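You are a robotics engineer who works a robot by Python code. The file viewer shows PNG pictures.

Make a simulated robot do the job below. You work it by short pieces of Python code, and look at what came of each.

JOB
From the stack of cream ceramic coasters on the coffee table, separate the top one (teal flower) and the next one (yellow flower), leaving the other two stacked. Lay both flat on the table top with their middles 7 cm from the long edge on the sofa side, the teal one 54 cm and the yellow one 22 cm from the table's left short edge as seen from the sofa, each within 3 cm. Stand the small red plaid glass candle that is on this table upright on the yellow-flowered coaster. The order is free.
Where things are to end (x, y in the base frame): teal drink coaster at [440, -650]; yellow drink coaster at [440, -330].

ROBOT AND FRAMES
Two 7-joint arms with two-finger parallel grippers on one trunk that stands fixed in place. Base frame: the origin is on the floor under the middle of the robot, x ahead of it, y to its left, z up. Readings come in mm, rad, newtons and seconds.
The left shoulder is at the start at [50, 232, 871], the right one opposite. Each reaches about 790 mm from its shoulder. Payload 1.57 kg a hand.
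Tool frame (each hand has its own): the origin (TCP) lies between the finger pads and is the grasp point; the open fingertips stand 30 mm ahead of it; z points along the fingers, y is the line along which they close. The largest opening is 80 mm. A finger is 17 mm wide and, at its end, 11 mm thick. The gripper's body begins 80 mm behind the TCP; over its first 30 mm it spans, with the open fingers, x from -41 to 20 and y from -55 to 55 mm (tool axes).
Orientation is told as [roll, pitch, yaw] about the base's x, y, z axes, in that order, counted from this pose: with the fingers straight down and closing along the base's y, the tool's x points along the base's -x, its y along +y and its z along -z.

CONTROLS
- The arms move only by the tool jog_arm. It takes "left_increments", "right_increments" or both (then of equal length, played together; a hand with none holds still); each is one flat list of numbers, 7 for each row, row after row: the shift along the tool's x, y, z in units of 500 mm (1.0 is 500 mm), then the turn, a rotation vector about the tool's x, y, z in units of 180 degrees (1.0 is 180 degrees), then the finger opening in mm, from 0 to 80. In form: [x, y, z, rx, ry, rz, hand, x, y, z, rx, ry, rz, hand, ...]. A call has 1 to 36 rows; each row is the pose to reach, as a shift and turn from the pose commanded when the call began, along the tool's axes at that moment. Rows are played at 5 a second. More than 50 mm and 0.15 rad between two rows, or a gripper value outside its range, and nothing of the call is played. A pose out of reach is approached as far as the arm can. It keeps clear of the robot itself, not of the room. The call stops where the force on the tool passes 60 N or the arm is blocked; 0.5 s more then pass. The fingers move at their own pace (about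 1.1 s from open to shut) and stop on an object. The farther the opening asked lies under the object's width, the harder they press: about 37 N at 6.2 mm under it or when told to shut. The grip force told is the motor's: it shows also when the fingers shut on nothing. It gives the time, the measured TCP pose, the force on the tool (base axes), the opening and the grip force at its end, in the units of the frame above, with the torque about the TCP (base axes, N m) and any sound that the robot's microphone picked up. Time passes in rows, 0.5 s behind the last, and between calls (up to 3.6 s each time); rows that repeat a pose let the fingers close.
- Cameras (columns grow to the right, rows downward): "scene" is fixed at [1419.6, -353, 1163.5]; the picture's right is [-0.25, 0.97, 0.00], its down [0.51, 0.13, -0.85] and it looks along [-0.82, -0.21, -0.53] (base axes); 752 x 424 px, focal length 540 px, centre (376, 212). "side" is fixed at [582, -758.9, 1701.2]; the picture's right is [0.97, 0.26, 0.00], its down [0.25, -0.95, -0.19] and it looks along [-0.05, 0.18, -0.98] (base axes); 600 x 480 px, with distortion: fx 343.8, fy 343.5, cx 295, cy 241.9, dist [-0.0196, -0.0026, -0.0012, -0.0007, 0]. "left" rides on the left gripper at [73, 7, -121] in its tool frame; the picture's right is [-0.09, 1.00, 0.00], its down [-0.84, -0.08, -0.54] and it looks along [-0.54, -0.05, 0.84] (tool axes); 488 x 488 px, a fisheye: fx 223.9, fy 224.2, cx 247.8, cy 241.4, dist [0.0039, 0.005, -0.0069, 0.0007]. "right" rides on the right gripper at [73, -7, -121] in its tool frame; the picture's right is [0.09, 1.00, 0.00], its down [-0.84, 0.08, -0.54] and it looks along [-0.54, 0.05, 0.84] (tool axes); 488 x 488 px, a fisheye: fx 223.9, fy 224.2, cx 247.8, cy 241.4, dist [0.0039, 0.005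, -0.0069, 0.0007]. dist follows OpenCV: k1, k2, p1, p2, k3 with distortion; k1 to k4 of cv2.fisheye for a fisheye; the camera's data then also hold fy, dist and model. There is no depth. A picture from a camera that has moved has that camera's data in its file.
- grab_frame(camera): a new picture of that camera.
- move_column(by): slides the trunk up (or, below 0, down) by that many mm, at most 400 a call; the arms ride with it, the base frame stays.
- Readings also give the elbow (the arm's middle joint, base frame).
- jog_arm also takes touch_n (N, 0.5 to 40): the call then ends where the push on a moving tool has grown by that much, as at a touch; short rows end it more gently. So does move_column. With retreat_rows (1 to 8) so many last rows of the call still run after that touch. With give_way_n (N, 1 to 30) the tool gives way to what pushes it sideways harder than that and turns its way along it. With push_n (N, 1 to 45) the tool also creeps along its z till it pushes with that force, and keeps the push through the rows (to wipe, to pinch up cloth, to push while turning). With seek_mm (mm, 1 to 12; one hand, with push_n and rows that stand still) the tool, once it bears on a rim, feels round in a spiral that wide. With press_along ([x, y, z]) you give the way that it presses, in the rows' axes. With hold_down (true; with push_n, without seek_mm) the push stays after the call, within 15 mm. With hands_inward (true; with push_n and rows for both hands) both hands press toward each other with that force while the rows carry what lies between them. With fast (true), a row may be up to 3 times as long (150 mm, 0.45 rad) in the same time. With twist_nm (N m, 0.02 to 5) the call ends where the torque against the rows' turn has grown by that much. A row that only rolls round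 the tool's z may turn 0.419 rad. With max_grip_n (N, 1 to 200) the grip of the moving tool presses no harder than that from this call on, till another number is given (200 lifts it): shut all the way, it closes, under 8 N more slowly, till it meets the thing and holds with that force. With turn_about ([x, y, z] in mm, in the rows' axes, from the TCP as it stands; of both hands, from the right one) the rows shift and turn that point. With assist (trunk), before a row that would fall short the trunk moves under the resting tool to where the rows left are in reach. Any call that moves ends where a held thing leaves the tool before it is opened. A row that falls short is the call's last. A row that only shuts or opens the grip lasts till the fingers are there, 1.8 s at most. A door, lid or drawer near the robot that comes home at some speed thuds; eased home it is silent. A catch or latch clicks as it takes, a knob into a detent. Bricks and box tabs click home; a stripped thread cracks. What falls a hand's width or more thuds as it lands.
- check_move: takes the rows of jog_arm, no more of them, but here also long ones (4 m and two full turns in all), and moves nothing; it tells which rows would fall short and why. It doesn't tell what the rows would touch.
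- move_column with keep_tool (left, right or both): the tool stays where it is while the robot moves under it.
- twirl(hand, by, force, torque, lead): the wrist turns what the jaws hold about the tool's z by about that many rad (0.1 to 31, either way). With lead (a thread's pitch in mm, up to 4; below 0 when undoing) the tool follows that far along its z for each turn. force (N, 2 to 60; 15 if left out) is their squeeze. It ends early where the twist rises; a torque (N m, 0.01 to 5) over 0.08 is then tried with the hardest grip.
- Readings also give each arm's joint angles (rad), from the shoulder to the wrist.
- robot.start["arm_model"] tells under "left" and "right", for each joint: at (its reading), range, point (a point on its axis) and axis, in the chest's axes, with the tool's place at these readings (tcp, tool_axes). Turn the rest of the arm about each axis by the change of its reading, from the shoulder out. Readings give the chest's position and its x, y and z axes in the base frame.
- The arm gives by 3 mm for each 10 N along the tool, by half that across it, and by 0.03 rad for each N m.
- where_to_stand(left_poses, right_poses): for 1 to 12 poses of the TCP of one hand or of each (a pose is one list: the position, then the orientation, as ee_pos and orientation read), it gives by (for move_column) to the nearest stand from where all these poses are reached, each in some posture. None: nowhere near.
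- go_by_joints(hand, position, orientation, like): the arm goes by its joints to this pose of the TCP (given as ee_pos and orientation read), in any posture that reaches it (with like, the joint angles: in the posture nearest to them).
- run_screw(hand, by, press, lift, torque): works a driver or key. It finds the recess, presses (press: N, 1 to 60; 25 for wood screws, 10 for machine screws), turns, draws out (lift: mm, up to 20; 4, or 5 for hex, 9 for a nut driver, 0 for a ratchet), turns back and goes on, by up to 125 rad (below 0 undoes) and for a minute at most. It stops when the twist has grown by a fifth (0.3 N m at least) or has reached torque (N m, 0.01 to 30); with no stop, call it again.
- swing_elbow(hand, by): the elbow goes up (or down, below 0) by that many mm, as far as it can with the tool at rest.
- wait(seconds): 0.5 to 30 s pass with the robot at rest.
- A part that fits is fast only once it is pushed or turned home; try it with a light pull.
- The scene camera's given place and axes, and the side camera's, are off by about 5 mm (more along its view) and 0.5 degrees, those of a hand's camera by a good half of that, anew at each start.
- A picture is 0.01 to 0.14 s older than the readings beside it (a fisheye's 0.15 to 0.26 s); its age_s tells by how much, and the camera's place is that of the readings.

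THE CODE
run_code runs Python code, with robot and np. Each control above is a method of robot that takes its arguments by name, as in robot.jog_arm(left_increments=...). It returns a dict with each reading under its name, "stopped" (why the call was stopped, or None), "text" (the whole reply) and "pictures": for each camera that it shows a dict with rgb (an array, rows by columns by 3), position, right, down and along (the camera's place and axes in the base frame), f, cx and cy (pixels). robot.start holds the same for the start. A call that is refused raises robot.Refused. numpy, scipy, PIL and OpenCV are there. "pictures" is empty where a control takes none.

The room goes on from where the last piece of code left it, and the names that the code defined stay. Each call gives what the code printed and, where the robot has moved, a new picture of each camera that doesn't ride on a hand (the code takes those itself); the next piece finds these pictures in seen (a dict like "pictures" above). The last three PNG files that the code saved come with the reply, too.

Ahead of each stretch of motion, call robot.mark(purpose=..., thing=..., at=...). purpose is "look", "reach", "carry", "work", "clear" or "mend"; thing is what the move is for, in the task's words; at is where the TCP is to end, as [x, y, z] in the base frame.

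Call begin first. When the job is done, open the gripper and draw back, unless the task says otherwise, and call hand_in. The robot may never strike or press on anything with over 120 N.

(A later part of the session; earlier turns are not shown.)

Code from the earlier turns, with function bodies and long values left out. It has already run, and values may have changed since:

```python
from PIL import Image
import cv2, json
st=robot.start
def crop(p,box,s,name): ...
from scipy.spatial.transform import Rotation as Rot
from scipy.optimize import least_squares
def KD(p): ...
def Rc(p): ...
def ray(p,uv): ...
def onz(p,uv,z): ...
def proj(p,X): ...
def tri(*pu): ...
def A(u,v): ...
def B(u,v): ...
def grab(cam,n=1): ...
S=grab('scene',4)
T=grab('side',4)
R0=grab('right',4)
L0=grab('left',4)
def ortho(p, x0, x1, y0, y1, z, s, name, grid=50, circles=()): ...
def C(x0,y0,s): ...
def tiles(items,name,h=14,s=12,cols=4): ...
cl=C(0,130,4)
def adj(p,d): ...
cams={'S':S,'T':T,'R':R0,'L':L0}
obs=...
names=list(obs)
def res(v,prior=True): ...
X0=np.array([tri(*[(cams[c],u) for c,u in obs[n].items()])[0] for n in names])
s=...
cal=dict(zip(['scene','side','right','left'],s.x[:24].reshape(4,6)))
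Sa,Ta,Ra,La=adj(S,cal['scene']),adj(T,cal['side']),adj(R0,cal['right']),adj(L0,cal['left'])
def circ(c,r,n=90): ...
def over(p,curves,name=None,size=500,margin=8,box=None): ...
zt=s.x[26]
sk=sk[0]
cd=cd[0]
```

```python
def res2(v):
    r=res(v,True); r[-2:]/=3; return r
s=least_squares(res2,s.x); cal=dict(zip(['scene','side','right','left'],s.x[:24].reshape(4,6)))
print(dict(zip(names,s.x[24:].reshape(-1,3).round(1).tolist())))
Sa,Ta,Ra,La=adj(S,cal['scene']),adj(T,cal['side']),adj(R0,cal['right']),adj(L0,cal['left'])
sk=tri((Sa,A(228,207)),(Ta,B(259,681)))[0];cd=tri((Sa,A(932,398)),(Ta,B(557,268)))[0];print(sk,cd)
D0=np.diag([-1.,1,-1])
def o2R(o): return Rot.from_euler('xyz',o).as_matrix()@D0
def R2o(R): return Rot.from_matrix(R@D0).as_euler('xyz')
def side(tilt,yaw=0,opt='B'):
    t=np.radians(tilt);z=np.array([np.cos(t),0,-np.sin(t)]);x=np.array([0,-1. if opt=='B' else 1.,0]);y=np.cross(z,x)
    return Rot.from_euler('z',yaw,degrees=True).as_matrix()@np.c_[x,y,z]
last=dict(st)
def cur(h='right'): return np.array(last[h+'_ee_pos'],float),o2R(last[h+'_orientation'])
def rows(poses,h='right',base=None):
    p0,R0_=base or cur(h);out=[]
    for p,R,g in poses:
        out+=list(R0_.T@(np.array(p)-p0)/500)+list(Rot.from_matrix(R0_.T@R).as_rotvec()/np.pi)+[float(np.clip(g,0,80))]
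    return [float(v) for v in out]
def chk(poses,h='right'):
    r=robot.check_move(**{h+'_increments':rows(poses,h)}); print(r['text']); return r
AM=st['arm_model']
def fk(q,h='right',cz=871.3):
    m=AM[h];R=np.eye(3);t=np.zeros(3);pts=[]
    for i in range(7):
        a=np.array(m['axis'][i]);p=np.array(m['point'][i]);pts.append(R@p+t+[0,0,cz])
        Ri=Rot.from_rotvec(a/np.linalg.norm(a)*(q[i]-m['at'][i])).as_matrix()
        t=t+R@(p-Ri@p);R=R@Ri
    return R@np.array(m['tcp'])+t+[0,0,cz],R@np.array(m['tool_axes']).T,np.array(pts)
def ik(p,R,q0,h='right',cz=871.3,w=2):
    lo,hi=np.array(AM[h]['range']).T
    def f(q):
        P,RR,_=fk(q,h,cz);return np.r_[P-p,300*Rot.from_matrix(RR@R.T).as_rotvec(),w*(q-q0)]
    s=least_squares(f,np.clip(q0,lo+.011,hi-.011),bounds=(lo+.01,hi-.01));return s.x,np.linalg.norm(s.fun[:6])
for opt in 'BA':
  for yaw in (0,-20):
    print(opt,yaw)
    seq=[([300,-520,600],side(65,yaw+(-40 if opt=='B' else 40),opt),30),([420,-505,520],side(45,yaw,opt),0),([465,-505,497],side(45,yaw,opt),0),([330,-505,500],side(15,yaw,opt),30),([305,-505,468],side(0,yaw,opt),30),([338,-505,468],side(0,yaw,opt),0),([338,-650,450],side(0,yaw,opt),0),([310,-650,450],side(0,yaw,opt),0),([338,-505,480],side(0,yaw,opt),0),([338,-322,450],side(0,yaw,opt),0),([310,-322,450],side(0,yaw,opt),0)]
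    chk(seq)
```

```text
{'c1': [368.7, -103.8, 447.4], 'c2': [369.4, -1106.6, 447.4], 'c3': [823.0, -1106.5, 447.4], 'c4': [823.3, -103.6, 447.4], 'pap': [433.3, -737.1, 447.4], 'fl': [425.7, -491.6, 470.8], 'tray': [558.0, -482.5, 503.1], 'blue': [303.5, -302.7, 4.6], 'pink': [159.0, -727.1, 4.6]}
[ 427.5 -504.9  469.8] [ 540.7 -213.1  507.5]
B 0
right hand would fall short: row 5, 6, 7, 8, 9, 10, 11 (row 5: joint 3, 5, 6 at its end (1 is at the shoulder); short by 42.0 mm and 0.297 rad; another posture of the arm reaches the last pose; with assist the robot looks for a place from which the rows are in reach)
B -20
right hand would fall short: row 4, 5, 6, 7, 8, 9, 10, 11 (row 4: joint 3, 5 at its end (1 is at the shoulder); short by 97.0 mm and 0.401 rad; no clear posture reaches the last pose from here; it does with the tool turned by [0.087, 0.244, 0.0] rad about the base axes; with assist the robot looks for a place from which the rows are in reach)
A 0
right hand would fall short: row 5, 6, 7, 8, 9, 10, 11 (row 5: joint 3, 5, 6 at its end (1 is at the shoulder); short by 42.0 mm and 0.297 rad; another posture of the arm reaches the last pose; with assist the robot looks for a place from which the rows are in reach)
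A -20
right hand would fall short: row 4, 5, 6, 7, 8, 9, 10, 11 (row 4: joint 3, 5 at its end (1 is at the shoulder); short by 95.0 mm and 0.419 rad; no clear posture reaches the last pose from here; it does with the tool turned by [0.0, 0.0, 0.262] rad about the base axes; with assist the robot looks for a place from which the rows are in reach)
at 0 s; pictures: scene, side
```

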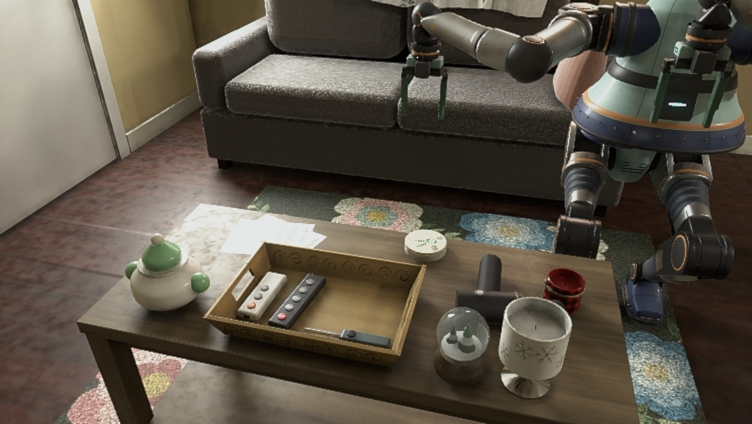

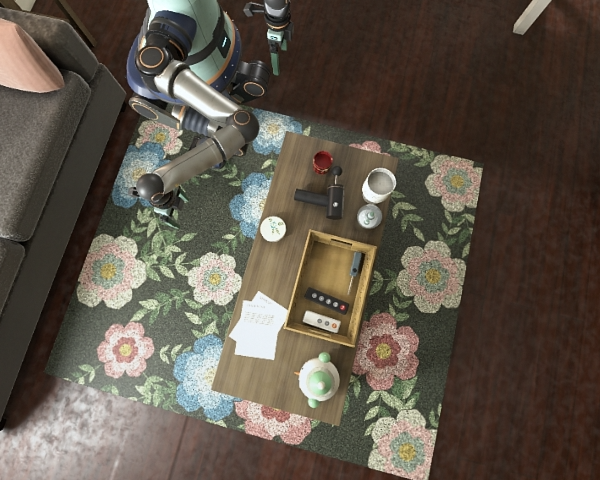

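```python
rng=np.random.default_rng(0)
def sols(p,R,h='right',cz=871.3,n=40):
    lo,hi=np.array(AM[h]['range']).T;out=[]
    for i in range(n):
        q,e=ik(np.array(p,float),R,rng.uniform(lo,hi),h,cz,w=.05)
        if e<1: out.append((np.minimum(q-lo,hi-q).min(),q))
    out.sort(key=lambda a:-a[0]);return out
for nm,p,R in [('hook',[455,-505,497],side(45)),('pre',[305,-505,468],side(0)),('teal',[338,-650,450],side(0,-20)),('yel',[338,-322,450],side(0,20))]:
    print(nm)
    for m,q in sols(p,R,cz=835)[:9]: print('  ',round(m,2),q.round(2),fk(q,cz=835)[2][3].round())
```

```text
hook
   0.85 [ 0.31  1.51 -0.91  1.66  0.89 -0.23 -0.92] [  72. -525.  807.]
   0.85 [-0.22  0.82  0.31  1.66  0.97 -0.86 -1.75] [  26. -451.  639.]
   0.85 [ 0.71  1.52 -1.34  1.66  0.84 -0.21 -0.84] [  75. -525.  812.]
   0.85 [ 1.06  1.52 -1.7   1.66  0.8  -0.2  -0.79] [  78. -525.  816.]
   0.85 [-0.08  0.56  0.48  1.66  0.83 -1.09 -1.97] [  49. -396.  589.]
   0.79 [-0.35  1.24  0.01  1.66 -2.07  0.49  1.75] [  36. -510.  738.]
   0.79 [-0.34  1.18  0.06  1.66 -2.07  0.54  1.7 ] [  32. -505.  723.]
   0.79 [-0.34  1.15  0.08  1.66 -2.07  0.57  1.67] [  30. -502.  716.]
   0.71 [ 1.21  1.52 -1.86  1.66  0.78 -0.2  -0.76] [  79. -525.  818.]
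pre
   0.7 [-0.41  1.3  -0.9   1.45  1.43  1.31 -1.67] [  24. -512.  745.]
   0.58 [-0.57  1.26 -0.67  1.45 -1.79 -1.24  1.49] [   8. -508.  740.]
   0.58 [ 0.03  1.35 -1.46  1.45 -1.58 -1.43  1.46] [  55. -515.  751.]
   0.58 [-0.48  0.18  0.8   1.45 -0.83  0.9  -0.41] [ -71. -298.  574.]
   0.58 [-0.48  0.18  0.8   1.45 -0.83  0.9  -0.41] [ -71. -298.  574.]
   0.55 [ 0.18  1.35 -1.64  1.45 -1.54 -1.46  1.47] [  63. -515.  752.]
   0.5 [ 0.36  1.34 -1.86  1.45  1.64  1.5  -1.67] [  74. -514.  753.]
   0.5 [ 0.37  1.34 -1.88  1.45  1.65  1.51 -1.67] [  75. -514.  753.]
   0.48 [ 0.44  1.34 -1.96  1.45 -1.48 -1.52  1.47] [  80. -514.  753.]
teal
   0.86 [-0.28  0.46  0.68  1.02 -0.39  0.68 -0.71] [  -8. -373.  582.]
   0.81 [-0.34  1.08 -0.55  1.02  1.4   1.01 -1.48] [  17. -487.  691.]
   0.8 [ 0.    1.2  -1.21  1.02 -1.4  -1.21  1.67] [  57. -500.  712.]
   0.8 [-0.22  0.39  0.81  1.02 -0.64  0.72 -0.59] [   5. -359.  572.]
   0.79 [-0.36  0.56  0.5   1.02 -0.02  0.66 -0.91] [ -20. -396.  600.]
   0.79 [ 0.04  1.21 -1.27  1.02  1.76  1.22 -1.47] [  61. -501.  713.]
   0.77 [-0.38  0.58  0.46  1.02  0.07  0.66 -0.96] [ -22. -401.  604.]
   0.76 [ 0.11  1.21 -1.37  1.02 -1.34 -1.24  1.67] [  67. -501.  715.]
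   0.74 [ 0.18  1.22 -1.49  1.02 -1.29 -1.27  1.68] [  73. -502.  717.]
yel
   0.83 [ 0.1   1.18 -1.4   1.63 -1.86 -1.17  1.23] [  66. -497.  706.]
   0.82 [ 0.13  1.18 -1.44  1.63  1.3   1.18 -1.92] [  69. -497.  707.]
   0.8 [ 0.18  1.18 -1.5   1.63  1.32  1.2  -1.92] [  74. -497.  708.]
   0.78 [-0.32  1.1  -0.83  1.63 -2.08 -0.99  1.31] [  17. -487.  690.]
   0.76 [ 0.3   1.18 -1.66  1.63 -1.78 -1.25  1.21] [  86. -497.  711.]
   0.69 [ 0.47  1.17 -1.88  1.63 -1.71 -1.32  1.19] [ 104. -496.  714.]
   0.61 [ 0.52  1.16 -1.95  1.63  1.45  1.34 -1.95] [ 110. -495.  715.]
   0.54 [-0.61  0.29  0.26  1.63 -0.56  0.75 -0.72] [ -95. -322.  594.]
   0.51 [-0.54  0.11  0.44  1.63 -0.89  0.89 -0.51] [ -85. -272.  576.]
at 0 s; pictures: none, as the robot has not moved
```

```python
def line(a,b,n=25): return np.linspace(a,b,n)
def fingerbox(p,R,w,th=11,L=60):
    cs=[]
    for sg in(-1,1):
        c=[np.array([x,sg*(w/2+y),30.]) for x,y in[(-8.5,0),(8.5,0),(8.5,th),(-8.5,th)]]
        for i in range(4):
            cs.append(line(c[i],c[(i+1)%4],10)@R.T+p); cs.append(line(c[i],c[i]-[0,0,L],13)@R.T+p)
    return cs
p,R=cur()
fb=fingerbox(p,R,80)
Image.fromarray(np.hstack([over(Ra,fb[:8],size=700),over(Ra,fb[8:],size=700)])).save('a.png')
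pl,Rl=cur('left')
Image.fromarray(np.hstack([over(Sa,fb,size=700,margin=20),over(Sa,fingerbox(pl,Rl,80),size=700,margin=20)])).save('b.png')
q0=np.array(st['right_joint angles'])
hov=np.array([425,-505,545.]);
for like in ([-0.25,0.9,0.2,1.66,0.97,-0.8,-1.7],[-0.2,0.6,0.45,1.66,0.8,-1,-1.9],[-.3,1.15,-0.1,1.66,1,-.5,-1.4],[-0.25,0.9,0.2,1.66,-2.1,0.8,1.5]):
    q1,e=ik(hov,side(45),np.array(like),w=.3);print(q1.round(2),e)
    for t in np.linspace(0,1,7):
        P,RR,pts=fk(q0+(q1-q0)*t);print('   ',P.round(),RR[:,2].round(2),pts[3].round())
```

```text
[-0.41  0.87  0.4   1.78  1.02 -0.82 -1.7 ] 0.00019929204898210773
    [ 162. -570.  691.] [ 0. -0. -1.] [ 326. -338.  865.]
    [  28. -655.  780.] [-0.64 -0.38 -0.66] [ 300. -363.  785.]
    [  20. -692.  957.] [-0.8  -0.58  0.13] [ 251. -387.  720.]
    [ 171. -674. 1081.] [-0.29 -0.55  0.78] [ 187. -408.  678.]
    [ 385. -616. 1033.] [ 0.52 -0.35  0.78] [ 116. -428.  661.]
    [ 504. -550.  812.] [ 0.99 -0.12  0.1 ] [  49. -447.  669.]
    [ 425. -505.  545.] [ 0.71 -0.   -0.71] [  -6. -463.  696.]
[-0.24  0.62  0.53  1.78  0.91 -1.06 -1.9 ] 9.641873063028695e-05
    [ 162. -570.  691.] [ 0. -0. -1.] [ 326. -338.  865.]
    [  40. -655.  773.] [-0.63 -0.4  -0.66] [ 307. -352.  790.]
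    [  39. -700.  935.] [-0.77 -0.63  0.1 ] [ 269. -365.  724.]
    [ 184. -692. 1047.] [-0.26 -0.64  0.73] [ 214. -377.  674.]
    [ 384. -639.  999.] [ 0.53 -0.45  0.72] [ 149. -389.  642.]
    [ 495. -567.  793.] [ 0.98 -0.2   0.07] [  80. -401.  631.]
    [ 425. -505.  545.] [ 0.71 -0.   -0.71] [  12. -411.  640.]
[-0.59  1.13  0.33  1.78  1.08 -0.57 -1.48] 0.0005551727545572362
    [ 162. -570.  691.] [ 0. -0. -1.] [ 326. -338.  865.]
    [  14. -653.  786.] [-0.66 -0.36 -0.66] [ 292. -374.  780.]
    [  -0. -681.  976.] [-0.84 -0.52  0.15] [ 232. -407.  718.]
    [ 157. -653. 1112.] [-0.33 -0.45  0.83] [ 158. -437.  688.]
    [ 385. -591. 1061.] [ 0.51 -0.24  0.83] [  87. -463.  691.]
    [ 511. -531.  825.] [ 0.99 -0.05  0.12] [  31. -484.  719.]
    [ 425. -505.  545.] [ 0.71 -0.   -0.71] [  -1. -501.  762.]
[-0.42  0.9   0.4   1.78 -2.11  0.8   1.46] 0.00020204964979142034
    [ 162. -570.  691.] [ 0. -0. -1.] [ 326. -338.  865.]
    [  -5. -540.  797.] [-0.79  0.16 -0.59] [ 299. -364.  784.]
    [   6. -481.  986.] [-0.87  0.43  0.26] [ 250. -388.  720.]
    [ 193. -423. 1073.] [-0.19  0.65  0.74] [ 184. -411.  679.]
    [ 401. -404.  967.] [0.6  0.66 0.46] [ 114. -431.  663.]
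    [ 483. -439.  743.] [ 0.89  0.4  -0.23] [  48. -450.  672.]
    [ 425. -505.  545.] [ 0.71 -0.   -0.71] [  -7. -467.  701.]
at 0 s; pictures: a.png, b.png
```

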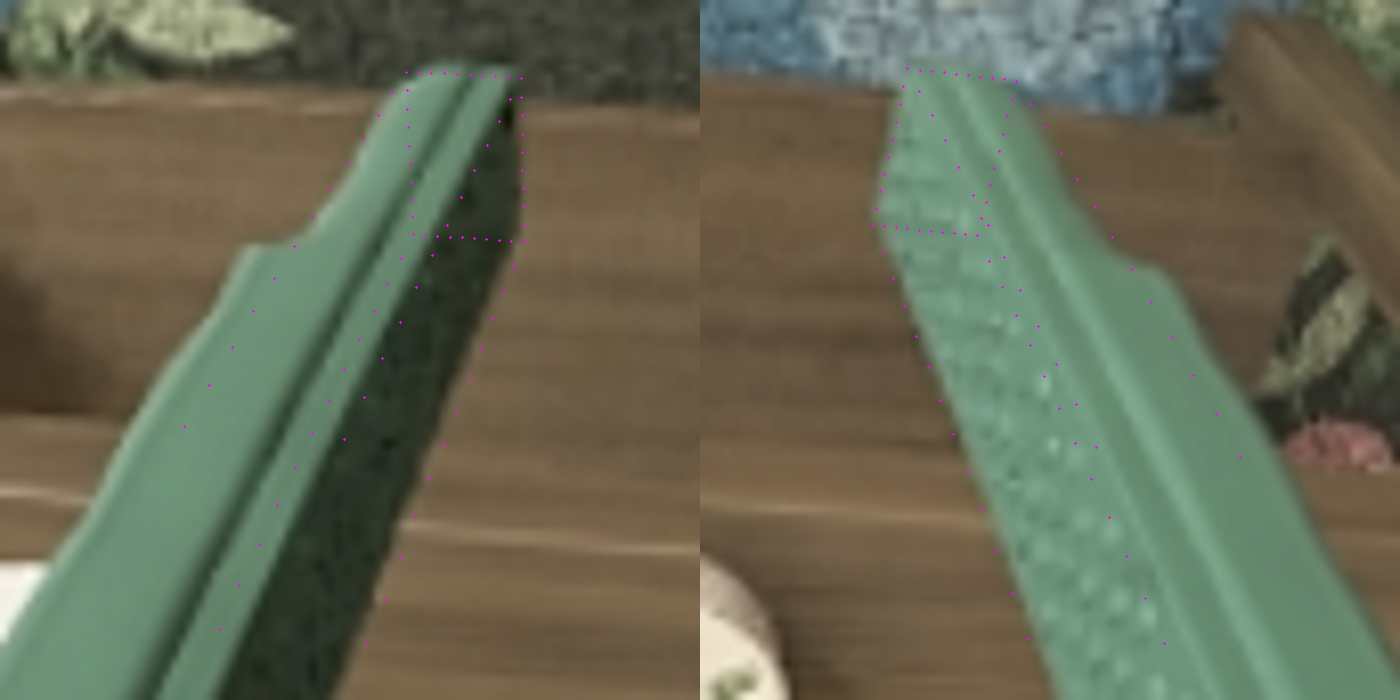

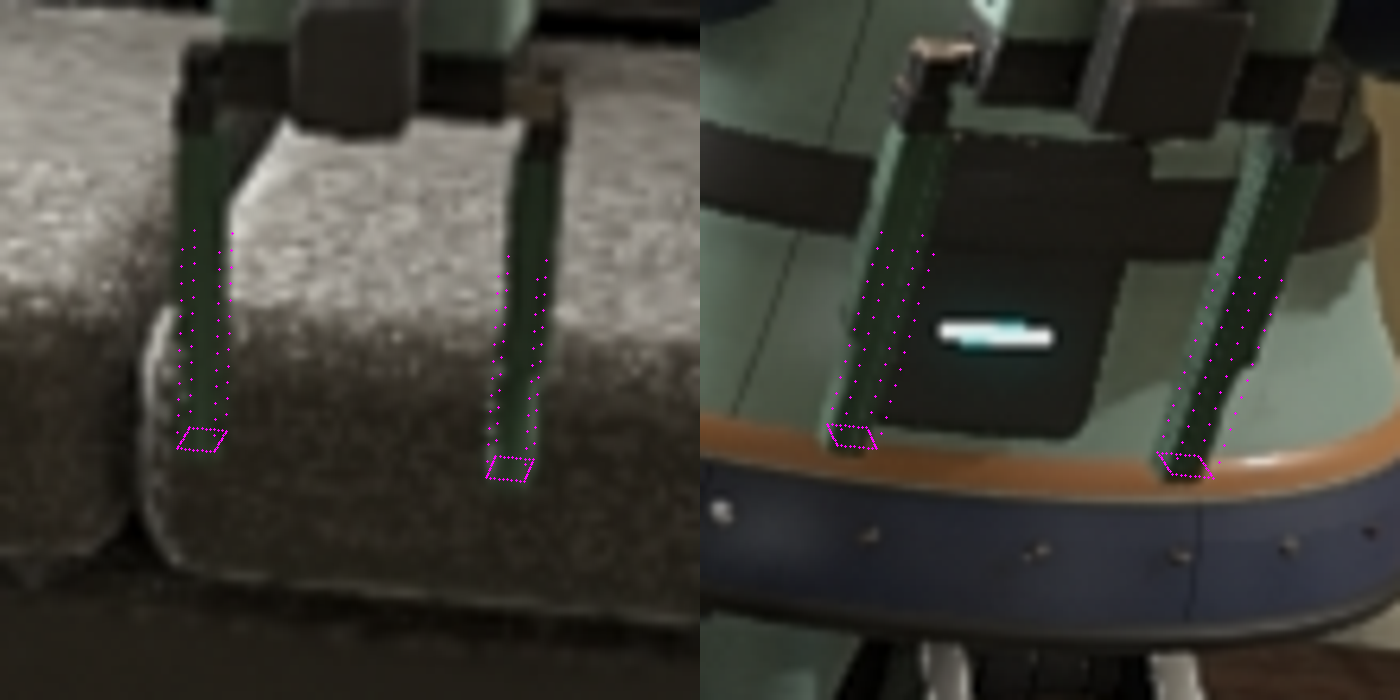

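```python
import time
from scipy.optimize import minimize
def rv2R(a,t):
    K=np.array([[0,-a[2],a[1]],[a[2],0,-a[0]],[-a[1],a[0],0]]);return np.eye(3)+np.sin(t)*K+(1-np.cos(t))*K@K
MM={h:dict(ax=np.array(AM[h]['axis'])/np.linalg.norm(AM[h]['axis'],axis=1)[:,None],pt=np.array(AM[h]['point']),at=np.array(AM[h]['at']),tcp=np.array(AM[h]['tcp']),ta=np.array(AM[h]['tool_axes']).T) for h in AM}
def fk(q,h='right',cz=871.3):
    m=MM[h];R=np.eye(3);t=np.array([0,0,cz]);pts=[]
    for i in range(7):
        p=m['pt'][i];pts.append(R@p+t);Ri=rv2R(m['ax'][i],q[i]-m['at'][i]);t=t+R@(p-Ri@p);R=R@Ri
    return R@m['tcp']+t,R@m['ta'],np.array(pts)
def show(qa,qb,n=7):
    for t in np.linspace(0,1,n):
        P,RR,pts=fk(qa+(qb-qa)*t);print('   ',P.round(),RR[:,2].round(2),'elb',pts[3].round(),'wr',pts[5].round())
for tl,pp in((10,[300,-520,540]),(25,[350,-520,540])):
  for like in ([-0.5,0.9,-0.2,1.45,0.8,0.9,-1.4],[-.4,.4,.6,1.5,-.8,.7,-.4]):
    q1,e=ik(np.array(pp,float),side(tl),np.array(like),w=.3);print(q1.round(2),round(e,2));show(q0,q1,5)
lo,hi=np.array(AM['right']['range']).T
q1,e=ik(hov,side(45),np.array([-0.25,0.9,0.2,1.66,0.97,-0.8,-1.7]),w=.3)
def cost(qm):
    qs=np.vstack([np.linspace(q0,qm,7),np.linspace(qm,q1,7)[1:]]);F=[fk(q) for q in qs]
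    P=np.array([f[0] for f in F]);W=np.array([f[2][5] for f in F]);E=np.array([f[2][3] for f in F])
    c=np.linalg.norm(np.diff(P,axis=0),axis=1).sum()+.7*np.linalg.norm(np.diff(W,axis=0),axis=1).sum()
    c+=40*(np.linalg.norm(qm-q0)+np.linalg.norm(qm-q1))
    c+=.05*(np.maximum(0,545-P[:,2])**2).sum()+.05*(np.maximum(0,E[:,1]+335)**2).sum()
    return c
t0=time.time();o=minimize(cost,(q0+q1)/2,bounds=list(zip(lo+.15,hi-.15)),method='L-BFGS-B');qm=o.x;print(o.fun,qm.round(2),time.time()-t0);show(q0,qm);show(qm,q1)
```

```text
[-0.8   1.61 -0.65  1.69  1.63  1.29 -1.67] 0.0
    [ 162. -570.  691.] [ 0. -0. -1.] elb [ 326. -338.  865.] wr [ 162. -569.  901.]
    [  31. -656.  893.] [-0.74 -0.48 -0.47] elb [ 244. -418.  749.] wr [ 187. -556.  992.]
    [ 204. -613. 1058.] [-0.57 -0.55  0.61] elb [ 126. -477.  725.] wr [ 324. -498.  930.]
    [ 424. -530.  871.] [ 0.5  -0.27  0.82] elb [  51. -514.  784.] wr [ 320. -472.  698.]
    [ 300. -520.  540.] [ 0.98  0.   -0.17] elb [  61. -527.  860.] wr [  93. -520.  576.]
[-0.74  0.38  0.71  1.69 -0.78  0.61 -0.2 ] 0.0
    [ 162. -570.  691.] [ 0. -0. -1.] elb [ 326. -338.  865.] wr [ 162. -569.  901.]
    [   2. -575.  810.] [-0.95 -0.02 -0.3 ] elb [ 279. -342.  721.] wr [ 202. -571.  874.]
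    [ 113. -563.  967.] [-0.58 -0.    0.81] elb [ 164. -346.  624.] wr [ 235. -563.  796.]
    [ 329. -539.  851.] [0.57 0.03 0.82] elb [  16. -349.  603.] wr [ 209. -546.  679.]
    [ 300. -520.  540.] [ 0.98 -0.   -0.17] elb [-121. -352.  663.] wr [  93. -520.  576.]
[-0.55  1.78 -0.76  1.8   1.79  0.89 -1.67] 0.0
    [ 162. -570.  691.] [ 0. -0. -1.] elb [ 326. -338.  865.] wr [ 162. -569.  901.]
    [  13. -662.  928.] [-0.74 -0.54 -0.4 ] elb [ 245. -427.  766.] wr [ 168. -548. 1013.]
    [ 212. -588. 1133.] [-0.46 -0.51  0.73] elb [ 135. -490.  754.] wr [ 309. -480.  981.]
    [ 481. -486.  920.] [ 0.67 -0.14  0.73] elb [  68. -522.  820.] wr [ 341. -458.  766.]
    [ 350. -520.  540.] [ 0.91  0.   -0.42] elb [  88. -523.  905.] wr [ 160. -520.  629.]
[-0.98  0.88  0.52  1.8  -0.6   0.13  0.01] 0.0
    [ 162. -570.  691.] [ 0. -0. -1.] elb [ 326. -338.  865.] wr [ 162. -569.  901.]
    [ -34. -590.  866.] [-0.98 -0.07 -0.18] elb [ 258. -376.  719.] wr [ 172. -575.  904.]
    [ 144. -554. 1062.] [-0.37  0.05  0.93] elb [ 126. -410.  648.] wr [ 222. -565.  868.]
    [ 408. -515.  885.] [0.79 0.14 0.6 ] elb [  -8. -440.  670.] wr [ 242. -544.  759.]
    [ 350. -520.  540.] [ 0.91  0.   -0.42] elb [ -90. -466.  757.] wr [ 160. -520.  629.]
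1256.6743267732872 [-0.01  0.3   0.72  1.8   1.56  1.65 -0.13] 0.5501019954681396
    [ 162. -570.  691.] [ 0. -0. -1.] elb [ 326. -338.  865.] wr [ 162. -569.  901.]
    [ 122. -593.  705.] [-0.29 -0.12 -0.95] elb [ 316. -337.  797.] wr [ 184. -568.  904.]
    [  99. -612.  726.] [-0.55 -0.24 -0.8 ] elb [ 289. -337.  734.] wr [ 214. -562.  893.]
    [  92. -626.  746.] [-0.74 -0.36 -0.58] elb [ 248. -336.  679.] wr [ 246. -551.  867.]
    [  99. -635.  757.] [-0.83 -0.47 -0.31] elb [ 194. -335.  635.] wr [ 273. -537.  821.]
    [ 113. -638.  753.] [-0.82 -0.57 -0.03] elb [ 131. -334.  606.] wr [ 285. -518.  760.]
    [ 125. -636.  733.] [-0.72 -0.66  0.21] elb [  62. -332.  594.] wr [ 276. -496.  689.]
    [ 125. -636.  733.] [-0.72 -0.66  0.21] elb [  62. -332.  594.] wr [ 276. -496.  689.]
    [ 209. -666.  807.] [-0.31 -0.79  0.54] elb [  45. -357.  604.] wr [ 275. -502.  694.]
    [ 316. -653.  841.] [ 0.2  -0.71  0.68] elb [  30. -381.  618.] wr [ 275. -505.  698.]
    [ 414. -609.  819.] [ 0.66 -0.49  0.57] elb [  17. -404.  634.] wr [ 275. -507.  699.]
    [ 475. -557.  745.] [ 0.95 -0.24  0.22] elb [   6. -426.  653.] wr [ 276. -507.  699.]
    [ 479. -518.  642.] [ 0.96 -0.05 -0.26] elb [  -2. -445.  674.] wr [ 276. -506.  697.]
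    [ 425. -505.  545.] [ 0.71 -0.   -0.71] elb [  -6. -463.  696.] wr [ 276. -505.  693.]
at 0 s; pictures: none, as the robot has not moved
```

```python
def pcost(qs):
    F=[fk(q) for q in qs]
    P=np.array([f[0] for f in F]);W=np.array([f[2][5] for f in F]);E=np.array([f[2][3] for f in F]);RR=np.array([f[1] for f in F])
    c=np.linalg.norm(np.diff(P,axis=0),axis=1).sum()+.3*np.linalg.norm(np.diff(W,axis=0),axis=1).sum()
    c+=60*np.linalg.norm(np.diff(RR,axis=0).reshape(-1,9),axis=1).sum()/1.414+30*np.linalg.norm(np.diff(qs,axis=0),axis=1).sum()
    zmin=np.interp(P[:,0],[200,320],[430,540])
    c+=.05*(np.maximum(0,zmin-P[:,2])**2).sum()+.05*(np.maximum(0,E[:,1]+325)**2).sum()
    return c,F[-1]
def cost2(v,tp,tR):
    qm,qe=v[:7],v[7:]
    c,f=pcost(np.vstack([np.linspace(q0,qm,6),np.linspace(qm,qe,6)[1:]]))
    return c+.05*((f[0]-tp)**2).sum()+2000*((f[1]-tR)**2).sum()+.02*max(0,f[2][3][0]-40)**2
out=[];t0=time.time()
for k in range(16):
    qe=[[-0.25,0.9,0.2,1.66,0.97,-0.8,-1.7],[-0.25,0.9,0.2,1.66,-2.1,0.8,1.5],[-0.25,0.9,0.2,1.66,0.97,-0.8,1.44],[-0.25,0.9,0.2,1.66,0.97,-0.8,-1.7]][k%4];opt='A' if k%4==2 else 'B'
    qm=np.array([.4,.5,1,1.0,1.3,0.2,0])+rng.normal(size=7)*[.3,.2,.4,.3,.8,.6,.8]
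    o=minimize(cost2,np.r_[qm,qe],args=(hov,side(45,0,opt)),bounds=list(zip(lo+.15,hi-.15))*2,method='L-BFGS-B',options=dict(maxiter=70))
    out.append((o.fun,opt,o.x))
    if time.time()-t0>80:break
out.sort(key=lambda a:a[0])
for f,opt,x in out: print(round(f),opt,x.round(2))
x=[o for o in out if o[1]=='B'][0][2];show(q0,x[:7]);show(x[:7],x[7:])
```

```text
1298 A [ 0.08  0.25  0.78  1.64  1.42  1.56  1.08 -0.08  0.36  0.72  1.77  0.8  -1.24  0.97]
1298 A [ 0.08  0.25  0.78  1.64  1.42  1.56  1.09 -0.08  0.36  0.72  1.77  0.8  -1.24  0.97]
1298 A [ 0.08  0.25  0.79  1.64  1.43  1.55  1.07 -0.08  0.35  0.72  1.77  0.8  -1.24  0.97]
1298 A [ 0.06  0.25  0.78  1.66  1.43  1.54  1.06 -0.07  0.35  0.72  1.77  0.8  -1.24  0.97]
1372 B [ 0.4   0.24  1.41  0.7  -0.28  1.86  0.73 -0.19  0.5   0.63  1.78 -2.23  1.14  1.1 ]
1372 B [ 0.39  0.24  1.35  0.8  -0.09  1.86  0.8  -0.19  0.5   0.64  1.78 -2.22  1.15  1.09]
1372 B [ 0.37  0.24  1.33  0.78 -0.1   1.86  0.83 -0.21  0.52  0.62  1.78 -2.21  1.13  1.12]
1406 B [ 0.12  0.25  0.78  1.54  1.25  1.71 -0.07 -0.09  0.37  0.7   1.78  0.8  -1.23 -2.14]
1406 B [ 0.12  0.25  0.78  1.54  1.25  1.71 -0.1  -0.09  0.37  0.7   1.78  0.8  -1.23 -2.14]
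1406 B [ 0.12  0.25  0.78  1.54  1.25  1.71 -0.1  -0.09  0.37  0.7   1.78  0.8  -1.23 -2.14]
1406 B [ 0.11  0.25  0.78  1.55  1.25  1.71 -0.08 -0.09  0.37  0.7   1.78  0.8  -1.23 -2.14]
1406 B [ 0.14  0.25  0.79  1.53  1.25  1.7  -0.07 -0.09  0.37  0.7   1.78  0.8  -1.23 -2.14]
1406 B [ 0.13  0.25  0.78  1.54  1.26  1.73 -0.03 -0.09  0.38  0.7   1.78  0.8  -1.22 -2.13]
1406 B [ 0.12  0.25  0.78  1.54  1.25  1.71 -0.17 -0.08  0.37  0.71  1.78  0.8  -1.23 -2.14]
1409 B [ 0.04  0.25  0.74  1.59  1.28  1.69 -0.28 -0.18  0.48  0.63  1.78  0.87 -1.12 -2.04]
1640 B [-0.28  0.24  0.83  1.85  2.7  -0.01 -0.48 -1.    1.47  0.37  1.64 -1.25  0.1   1.17]
    [ 162. -570.  691.] [ 0. -0. -1.] elb [ 326. -338.  865.] wr [ 162. -569.  901.]
    [ 127. -562.  687.] [-0.45  0.16 -0.88] elb [ 321. -335.  813.] wr [ 221. -596.  871.]
    [ 102. -567.  706.] [-0.82  0.21 -0.52] elb [ 306. -332.  763.] wr [ 275. -611.  816.]
    [ 106. -581.  735.] [-0.99  0.15 -0.02] elb [ 281. -329.  716.] wr [ 314. -612.  739.]
    [ 143. -599.  747.] [-0.88  0.01  0.48] elb [ 249. -327.  674.] wr [ 327. -600.  646.]
    [ 200. -606.  723.] [-0.52 -0.15  0.84] elb [ 208. -324.  640.] wr [ 310. -574.  547.]
    [ 252. -593.  655.] [-0.03 -0.27  0.96] elb [ 162. -321.  613.] wr [ 259. -537.  453.]
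    [ 252. -593.  655.] [-0.03 -0.27  0.96] elb [ 162. -321.  613.] wr [ 259. -537.  453.]
    [ 317. -578.  691.] [ 0.39 -0.    0.92] elb [ 138. -333.  608.] wr [ 234. -578.  497.]
    [ 375. -545.  683.] [0.72 0.27 0.64] elb [ 113. -344.  606.] wr [ 224. -601.  548.]
    [ 412. -515.  643.] [0.88 0.43 0.22] elb [  88. -355.  606.] wr [ 228. -604.  598.]
    [ 424. -501.  594.] [ 0.88  0.42 -0.22] elb [  64. -365.  608.] wr [ 239. -589.  640.]
    [ 422. -504.  558.] [ 0.8   0.25 -0.54] elb [  41. -375.  613.] wr [ 254. -557.  671.]
    [ 418. -509.  548.] [ 0.73  0.01 -0.68] elb [  18. -385.  621.] wr [ 264. -512.  691.]
at 0 s; pictures: none, as the robot has not moved
```

```python
def down(yaw): return o2R([0,0,np.radians(yaw)])
for yaw in (90,-90):
    print(yaw)
    seq=[([300,-520,620],down(yaw/2),64),([428,-485,540],down(yaw),64),([428,-455,497],down(yaw),64),([434,-560,497],down(yaw),64),([440,-608,480],down(yaw),64),([432,-560,520],down(yaw),64),([428,-555,491],down(yaw),64),([420,-450,491],down(yaw),64),([428,-370,480],down(yaw),40),([450,-340,580],down(yaw*.7),80),([541,-213,580],down(0),80),([541,-213,500],down(0),80),([428,-320,520],down(0),80),([380,-340,650],down(0),80)]
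    chk(seq)
print(robot.where_to_stand(right_poses=[[*map(float,p),*map(float,R2o(R))] for p,R,g in seq[2:]])['text'])
```

```text
90
right hand would fall short: row 11, 12, 13 (row 11: the arm would meet the other arm; short by 106.0 mm and 0.733 rad; another posture of the arm reaches the last pose; with assist the robot looks for a place from which the rows are in reach)
-90
right hand would fall short: row 2, 3, 4, 5, 6, 7, 8, 9, 10, 11, 12, 13, 14 (row 2: joint 7 at its end (1 is at the shoulder); short by 45.0 mm and 0.244 rad; another posture of the arm reaches the last pose; with assist the robot looks for a place from which the rows are in reach)
by: None
at 0 s; pictures: scene, side
```

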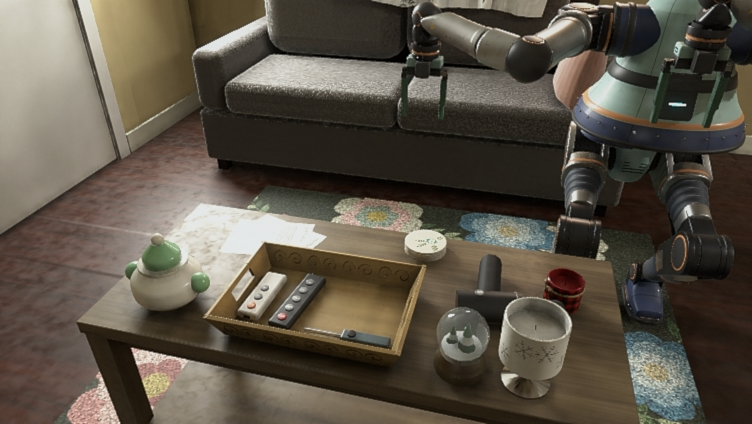

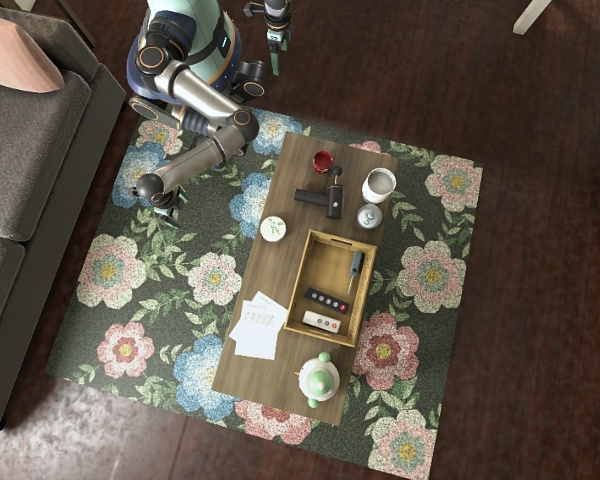

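```python
from scipy.interpolate import PchipInterpolator
def path(wps,n,h='right',base=None,g0=None,ease=.25):
    p0,R0_=base or cur(h); g0=G[h] if g0 is None else g0
    P=np.array([p0]+[w[0] for w in wps],float)
    RV=np.array([np.zeros(3)]+[Rot.from_matrix(w[1]@R0_.T).as_rotvec() for w in wps]);Gs=np.array([g0]+[w[2] for w in wps],float)
    d=np.maximum(np.linalg.norm(np.diff(P,axis=0),axis=1),250*np.linalg.norm(np.diff(RV,axis=0),axis=1))+1e-6
    s=np.r_[0,np.cumsum(d)]/d.sum();f=PchipInterpolator(s,np.c_[P,RV,Gs])
    t=(np.arange(n)+.5)/n;v=np.minimum(1,np.minimum(t,1-t)/ease) if ease else np.ones(n);u=np.cumsum(v)/v.sum()
    return [(a[:3],Rot.from_rotvec(a[3:6]).as_matrix()@R0_,a[6]) for a in f(np.clip(u,0,1))]
G={'left':80,'right':80}
def upd(r,h='right'):
    last.update({k:v for k,v in r.items() if k!='pictures'})
    print('t',r['time'],'stopped',r['stopped'],'|',r[h+'_ee_pos'],r[h+'_orientation'],'F',r[h+'_contact_force'],'T',r[h+'_ft_torque'],'w',r[h+'_gripper_width'],'gf',r[h+'_grasp_force'],'chest',r['chest position'])
def jog(right=None,left=None,base=None,**kw):
    a={}
    if right: a['right_increments']=rows(right,'right',base)
    if left: a['left_increments']=rows(left,'left')
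    r=robot.jog_arm(**a,**kw)
    if right: G['right']=right[-1][2]
    if left: G['left']=left[-1][2]
    upd(r);return r
def pic(c,n=3): return adj(grab(c,n),cal[c])
Y=down(90)
robot.mark(purpose='reach',thing='teal flower coaster',at=[427.5,-483,500])
r=jog(path([([330,-512,640],down(55),76),([427.5,-483,525],Y,76)],16))
print(r['text'])
R1raw=grab('right',3);R1=adj(R1raw,cal['right']);pose1=cur()
over(R1,[circ([427.5,-505,470.5],47.3),circ([427.5,-505,447.4],47.3)]+fingerbox(*cur(),76),'a.png',size=1100)
```

```text
t 3.6 stopped None | [428.4, -482.4, 525.3] [0.001, 0.001, 1.568] F [-0.5, -0.2, -0.4] T [0.02, 0.03, -0.02] w 77.0 gf 0.2 chest [-0.1, -0.5, 871.3]
time: 3.6
left_ee_pos: [344.0, -43.8, 796.6]
left_orientation: [0.0, 0.0, 0.001]
left_contact_force: [0.9, -0.2, 0.1]
left_ft_torque: [-0.03, 0.03, 0.02]
left_gripper_width: 79.8
left_grasp_force: 0.1
left_joint angles: [1.588, 0.003, -1.129, 1.634, 1.62, -2.011, 1.646]
left_elbow: [342.6, 213.5, 885.9]
right_ee_pos: [428.4, -482.4, 525.3]
right_orientation: [0.001, 0.001, 1.568]
right_contact_force: [-0.5, -0.2, -0.4]
right_ft_torque: [0.02, 0.03, -0.02]
right_gripper_width: 77.0
right_grasp_force: 0.2
right_joint angles: [1.276, -0.115, 1.641, 1.37, 1.838, 1.415, 0.288]
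right_elbow: [332.0, -219.9, 784.5]
right joints allow a turn about the tool's z of: [2.618, -3.665]
trunk travel left (down, up): [-39.0, 403.0]
chest position: [-0.1, -0.5, 871.3]
chest axes: [[1.0, 0.0, 0.0], [0.0, 1.0, 0.0], [0.0, 0.0, 1.0]]
at 4 s; pictures: scene, side, a.png
```

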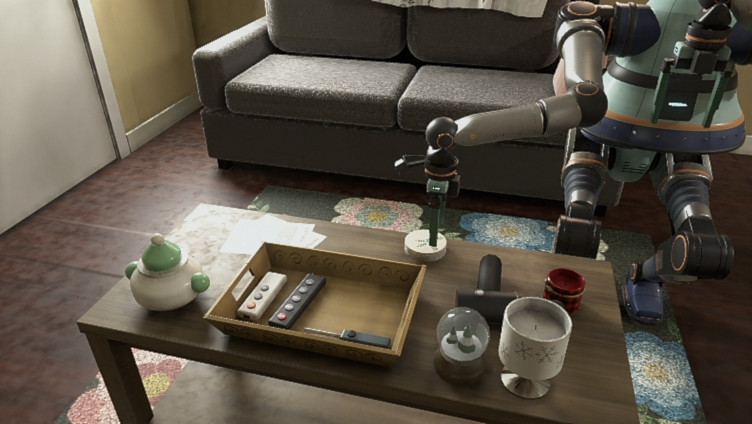

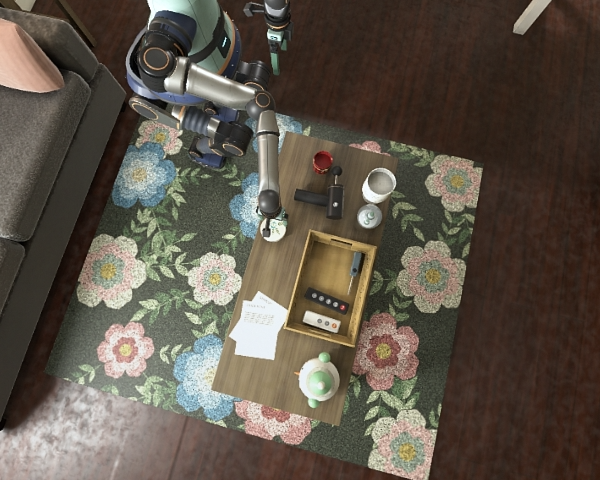

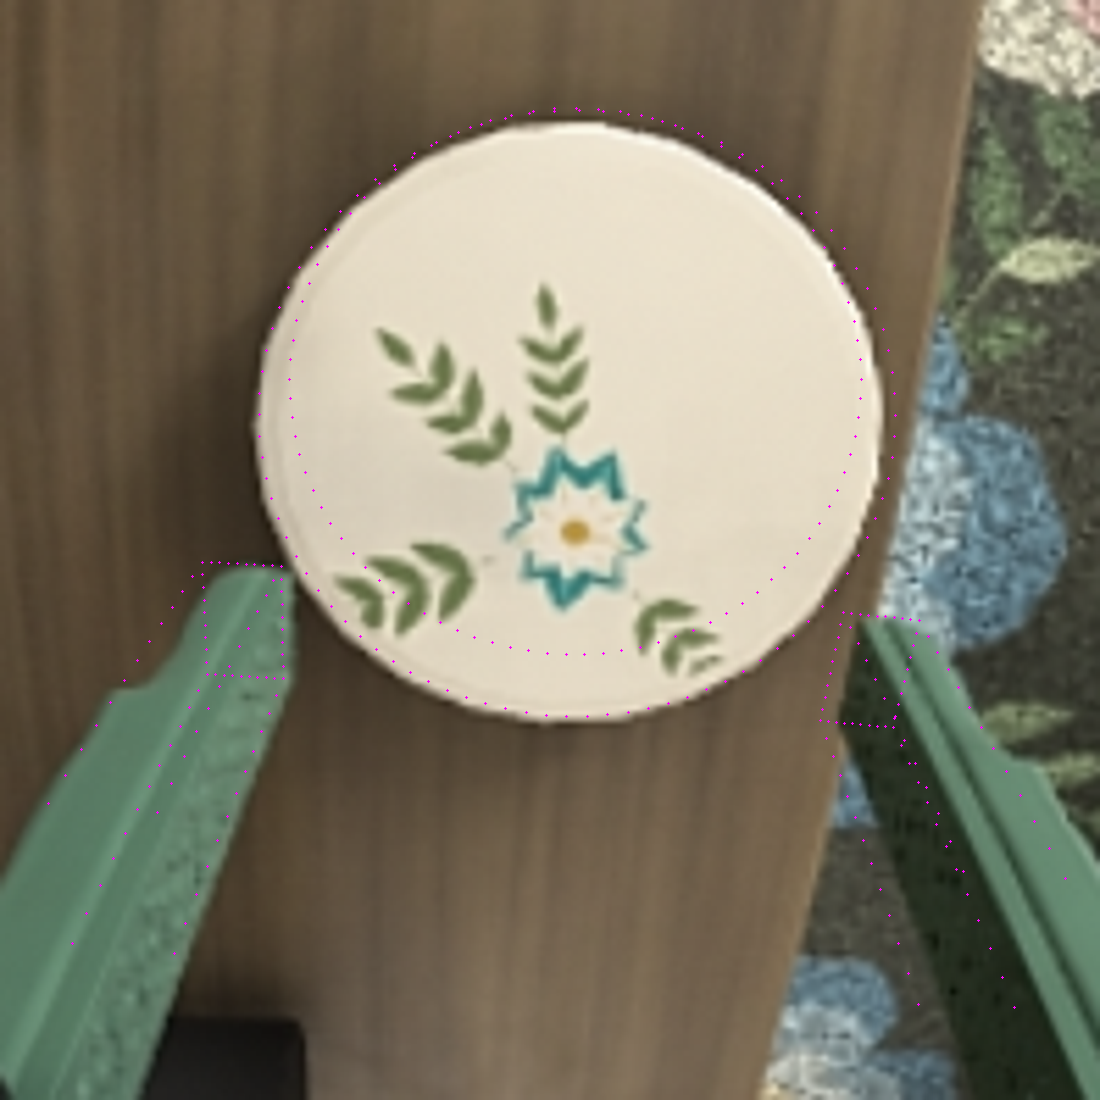

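```python
def intool(p,pose): 
    P,R=pose;return (R.T@(p['position']-P)).round(2),(Rc(p)@R).round(4)
print(intool(R0,(np.array(st['right_ee_pos']),o2R(st['right_orientation']))));print(intool(R1raw,pose1))
u=proj(R1,[428,-505,470]).astype(int)
g=R1['rgb'][u[1]-80:u[1]+80,u[0]-80:u[0]+80].astype(float).mean(2)
Image.fromarray(np.clip((g-195)*5,0,255).astype(np.uint8)).resize((960,960),Image.BICUBIC).save('a.png')
crop(R1,(0,0,488,488),2,'b.png')
fb=fingerbox(*pose1,77)
Image.fromarray(np.hstack([over(R1,fb[:8],size=700),over(R1,fb[8:],size=700)])).save('c.png')
```

```text
(array([  74.3 ,   -7.94, -121.38]), array([[ 0.0933,  0.9956, -0.0007],
       [-0.8373,  0.078 , -0.5413],
       [-0.5388,  0.0511,  0.8408]]))
(array([  73.11,   -5.58, -120.83]), array([[ 0.0923,  0.9957, -0.    ],
       [-0.836 ,  0.0775, -0.5432],
       [-0.5408,  0.0502,  0.8396]]))
at 4 s; pictures: a.png, b.png, c.png
```

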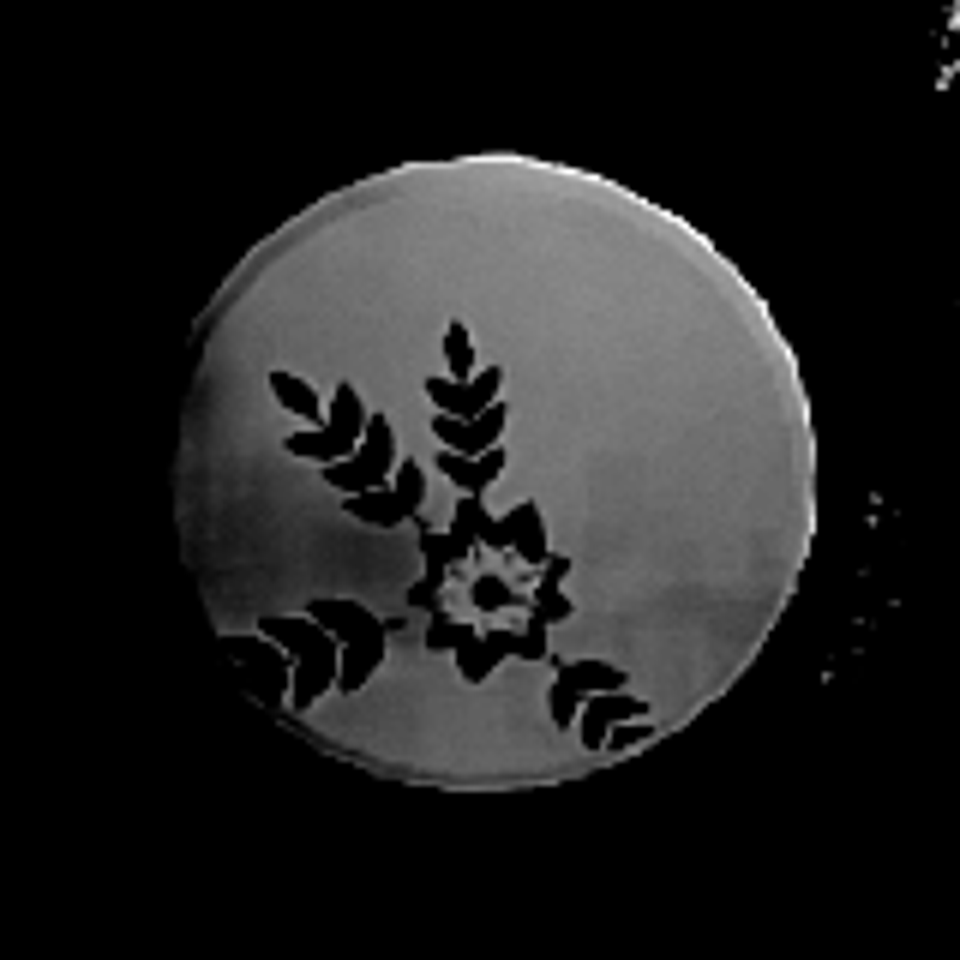

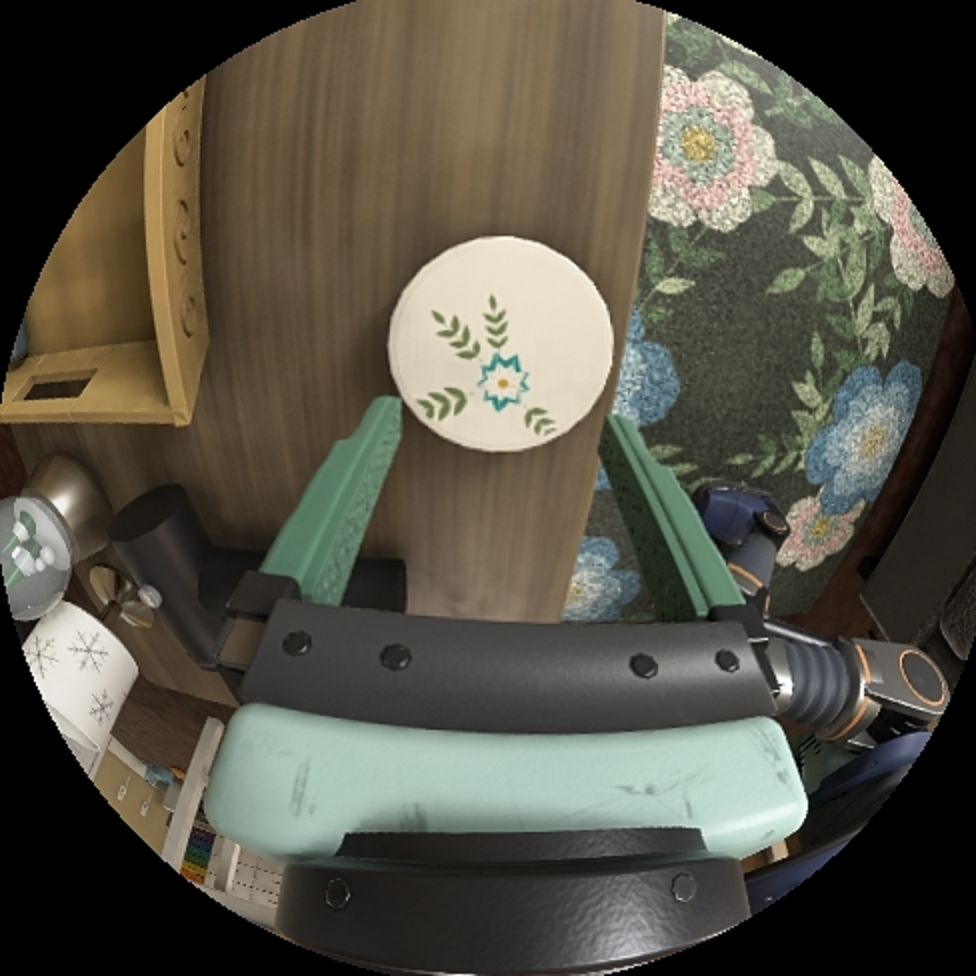

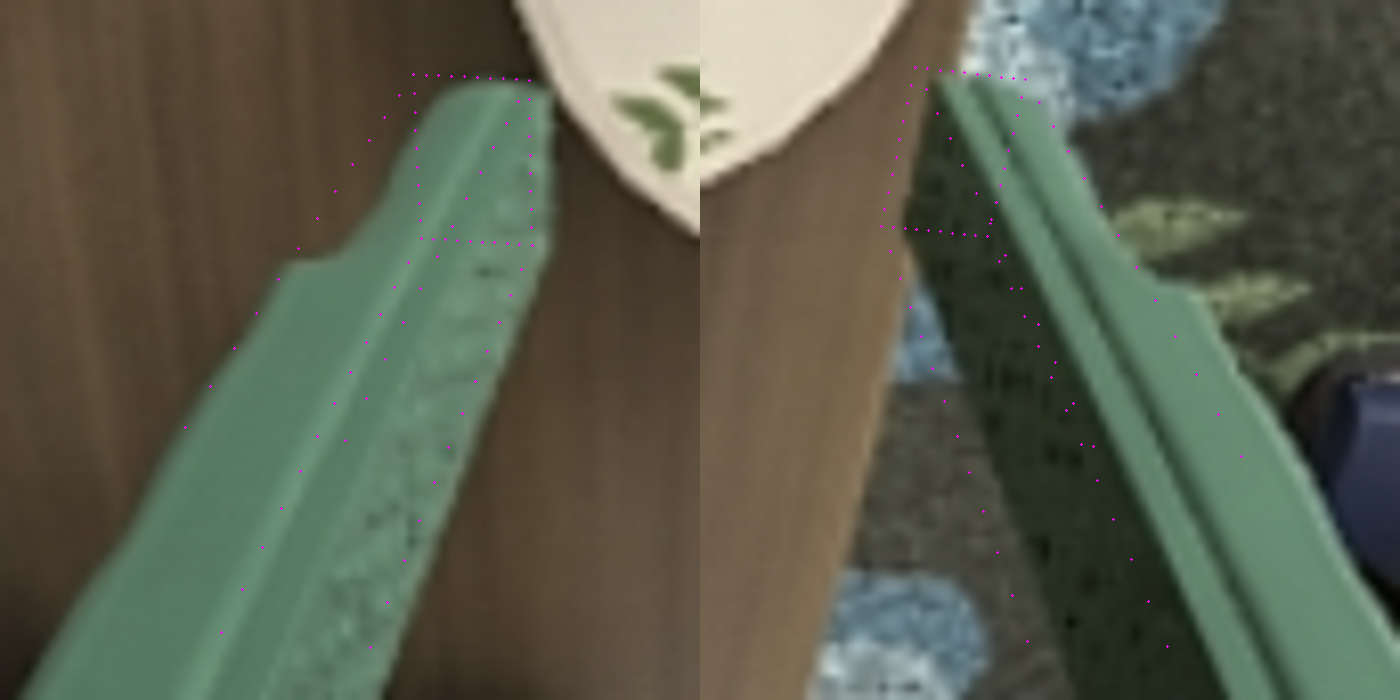

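```python
P_,R_=np.array(st['right_ee_pos']),o2R(st['right_orientation'])
HE=(R_.T@(Ra['position']-P_)+[0,.2,0],Rc(Ra)@R_)
def hcam(p,pose):
    q=dict(p);q['position']=pose[0]+pose[1]@HE[0];q['right'],q['down'],q['along']=HE[1]@pose[1].T;return q
CMD=(np.array([427.8,-482.7,525.2]),Y)
R1=hcam(R1raw,CMD)
from scipy.ndimage import map_coordinates,gaussian_filter1d
def edgepts(p,c,r,ang=(0,360),w=6,chan=None):
    g=p['rgb'].astype(float).mean(2) if chan is None else chan;pts=[]
    for a in np.radians(np.arange(*ang,4)):
        rs=np.arange(r-w,r+w,.1);X=np.c_[c[0]+rs*np.cos(a),c[1]+rs*np.sin(a),np.full(len(rs),c[2])]
        uv=proj(p,X);v=map_coordinates(g,[uv[:,1],uv[:,0]],order=1);d=gaussian_filter1d(v,5,order=1);pts.append(X[d.argmin()])
    return np.array(pts)
def fitc(p,c,r,**k):
    e=edgepts(p,c,r,**k);s=least_squares(lambda v:np.hypot(e[:,0]-v[0],e[:,1]-v[1])-v[2],[c[0],c[1],r],loss='cauchy',f_scale=.3)
    return s.x.round(2),np.median(abs(s.fun)).round(2)
for z in(468,470,472): print(z,fitc(R1,[428,-505,z],47),fitc(Sa,[428,-505,z],47),fitc(Ta,[428,-505,z],47))
flu=(503/2-.25,383.5/2-.25)
print(tri((R1,flu),(Ra,obs['fl']['R'])),tri((R1,flu),(Sa,obs['fl']['S'])))
print('edge',onz(R1,[(664/2,30/2),(648/2,230/2),(590/2,490/2),(562/2,605/2)],447.4))
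print('handle',onz(R1,[(404/2,561/2)],455),onz(R1,[(406/2,608/2)],487))
```

```text
468 (array([ 430.1 , -504.43,   47.34]), np.float64(0.13)) (array([ 423.32, -505.72,   46.71]), np.float64(0.26)) (array([ 427.06, -506.19,   47.85]), np.float64(0.5))
470 (array([ 430.13, -505.  ,   46.81]), np.float64(0.15)) (array([ 425.88, -505.42,   46.56]), np.float64(0.34)) (array([ 427.18, -505.84,   47.4 ]), np.float64(0.58))
472 (array([ 430.24, -505.57,   46.28]), np.float64(0.15)) (array([ 428.72, -504.91,   46.46]), np.float64(0.37)) (array([ 427.47, -506.22,   47.29]), np.float64(0.61))
(array([ 427.7, -490.7,  468.5]), [array([ 0.1, -0.4]), array([0.1, 0.1])]) (array([ 427.8, -491.2,  471.6]), [array([0.1, 0.4]), array([-0.1,  0.1])])
edge [[ 373.06279257 -665.17627679  447.4       ]
 [ 370.04316875 -563.81620223  447.4       ]
 [ 372.93627957 -426.20415861  447.4       ]
 [ 371.53117613 -332.3758521   447.4       ]]
handle [ 474.92554866 -370.98215283  455.        ] [ 469.12949564 -365.61191187  487.        ]
at 4 s; pictures: none, as the robot has not moved
```

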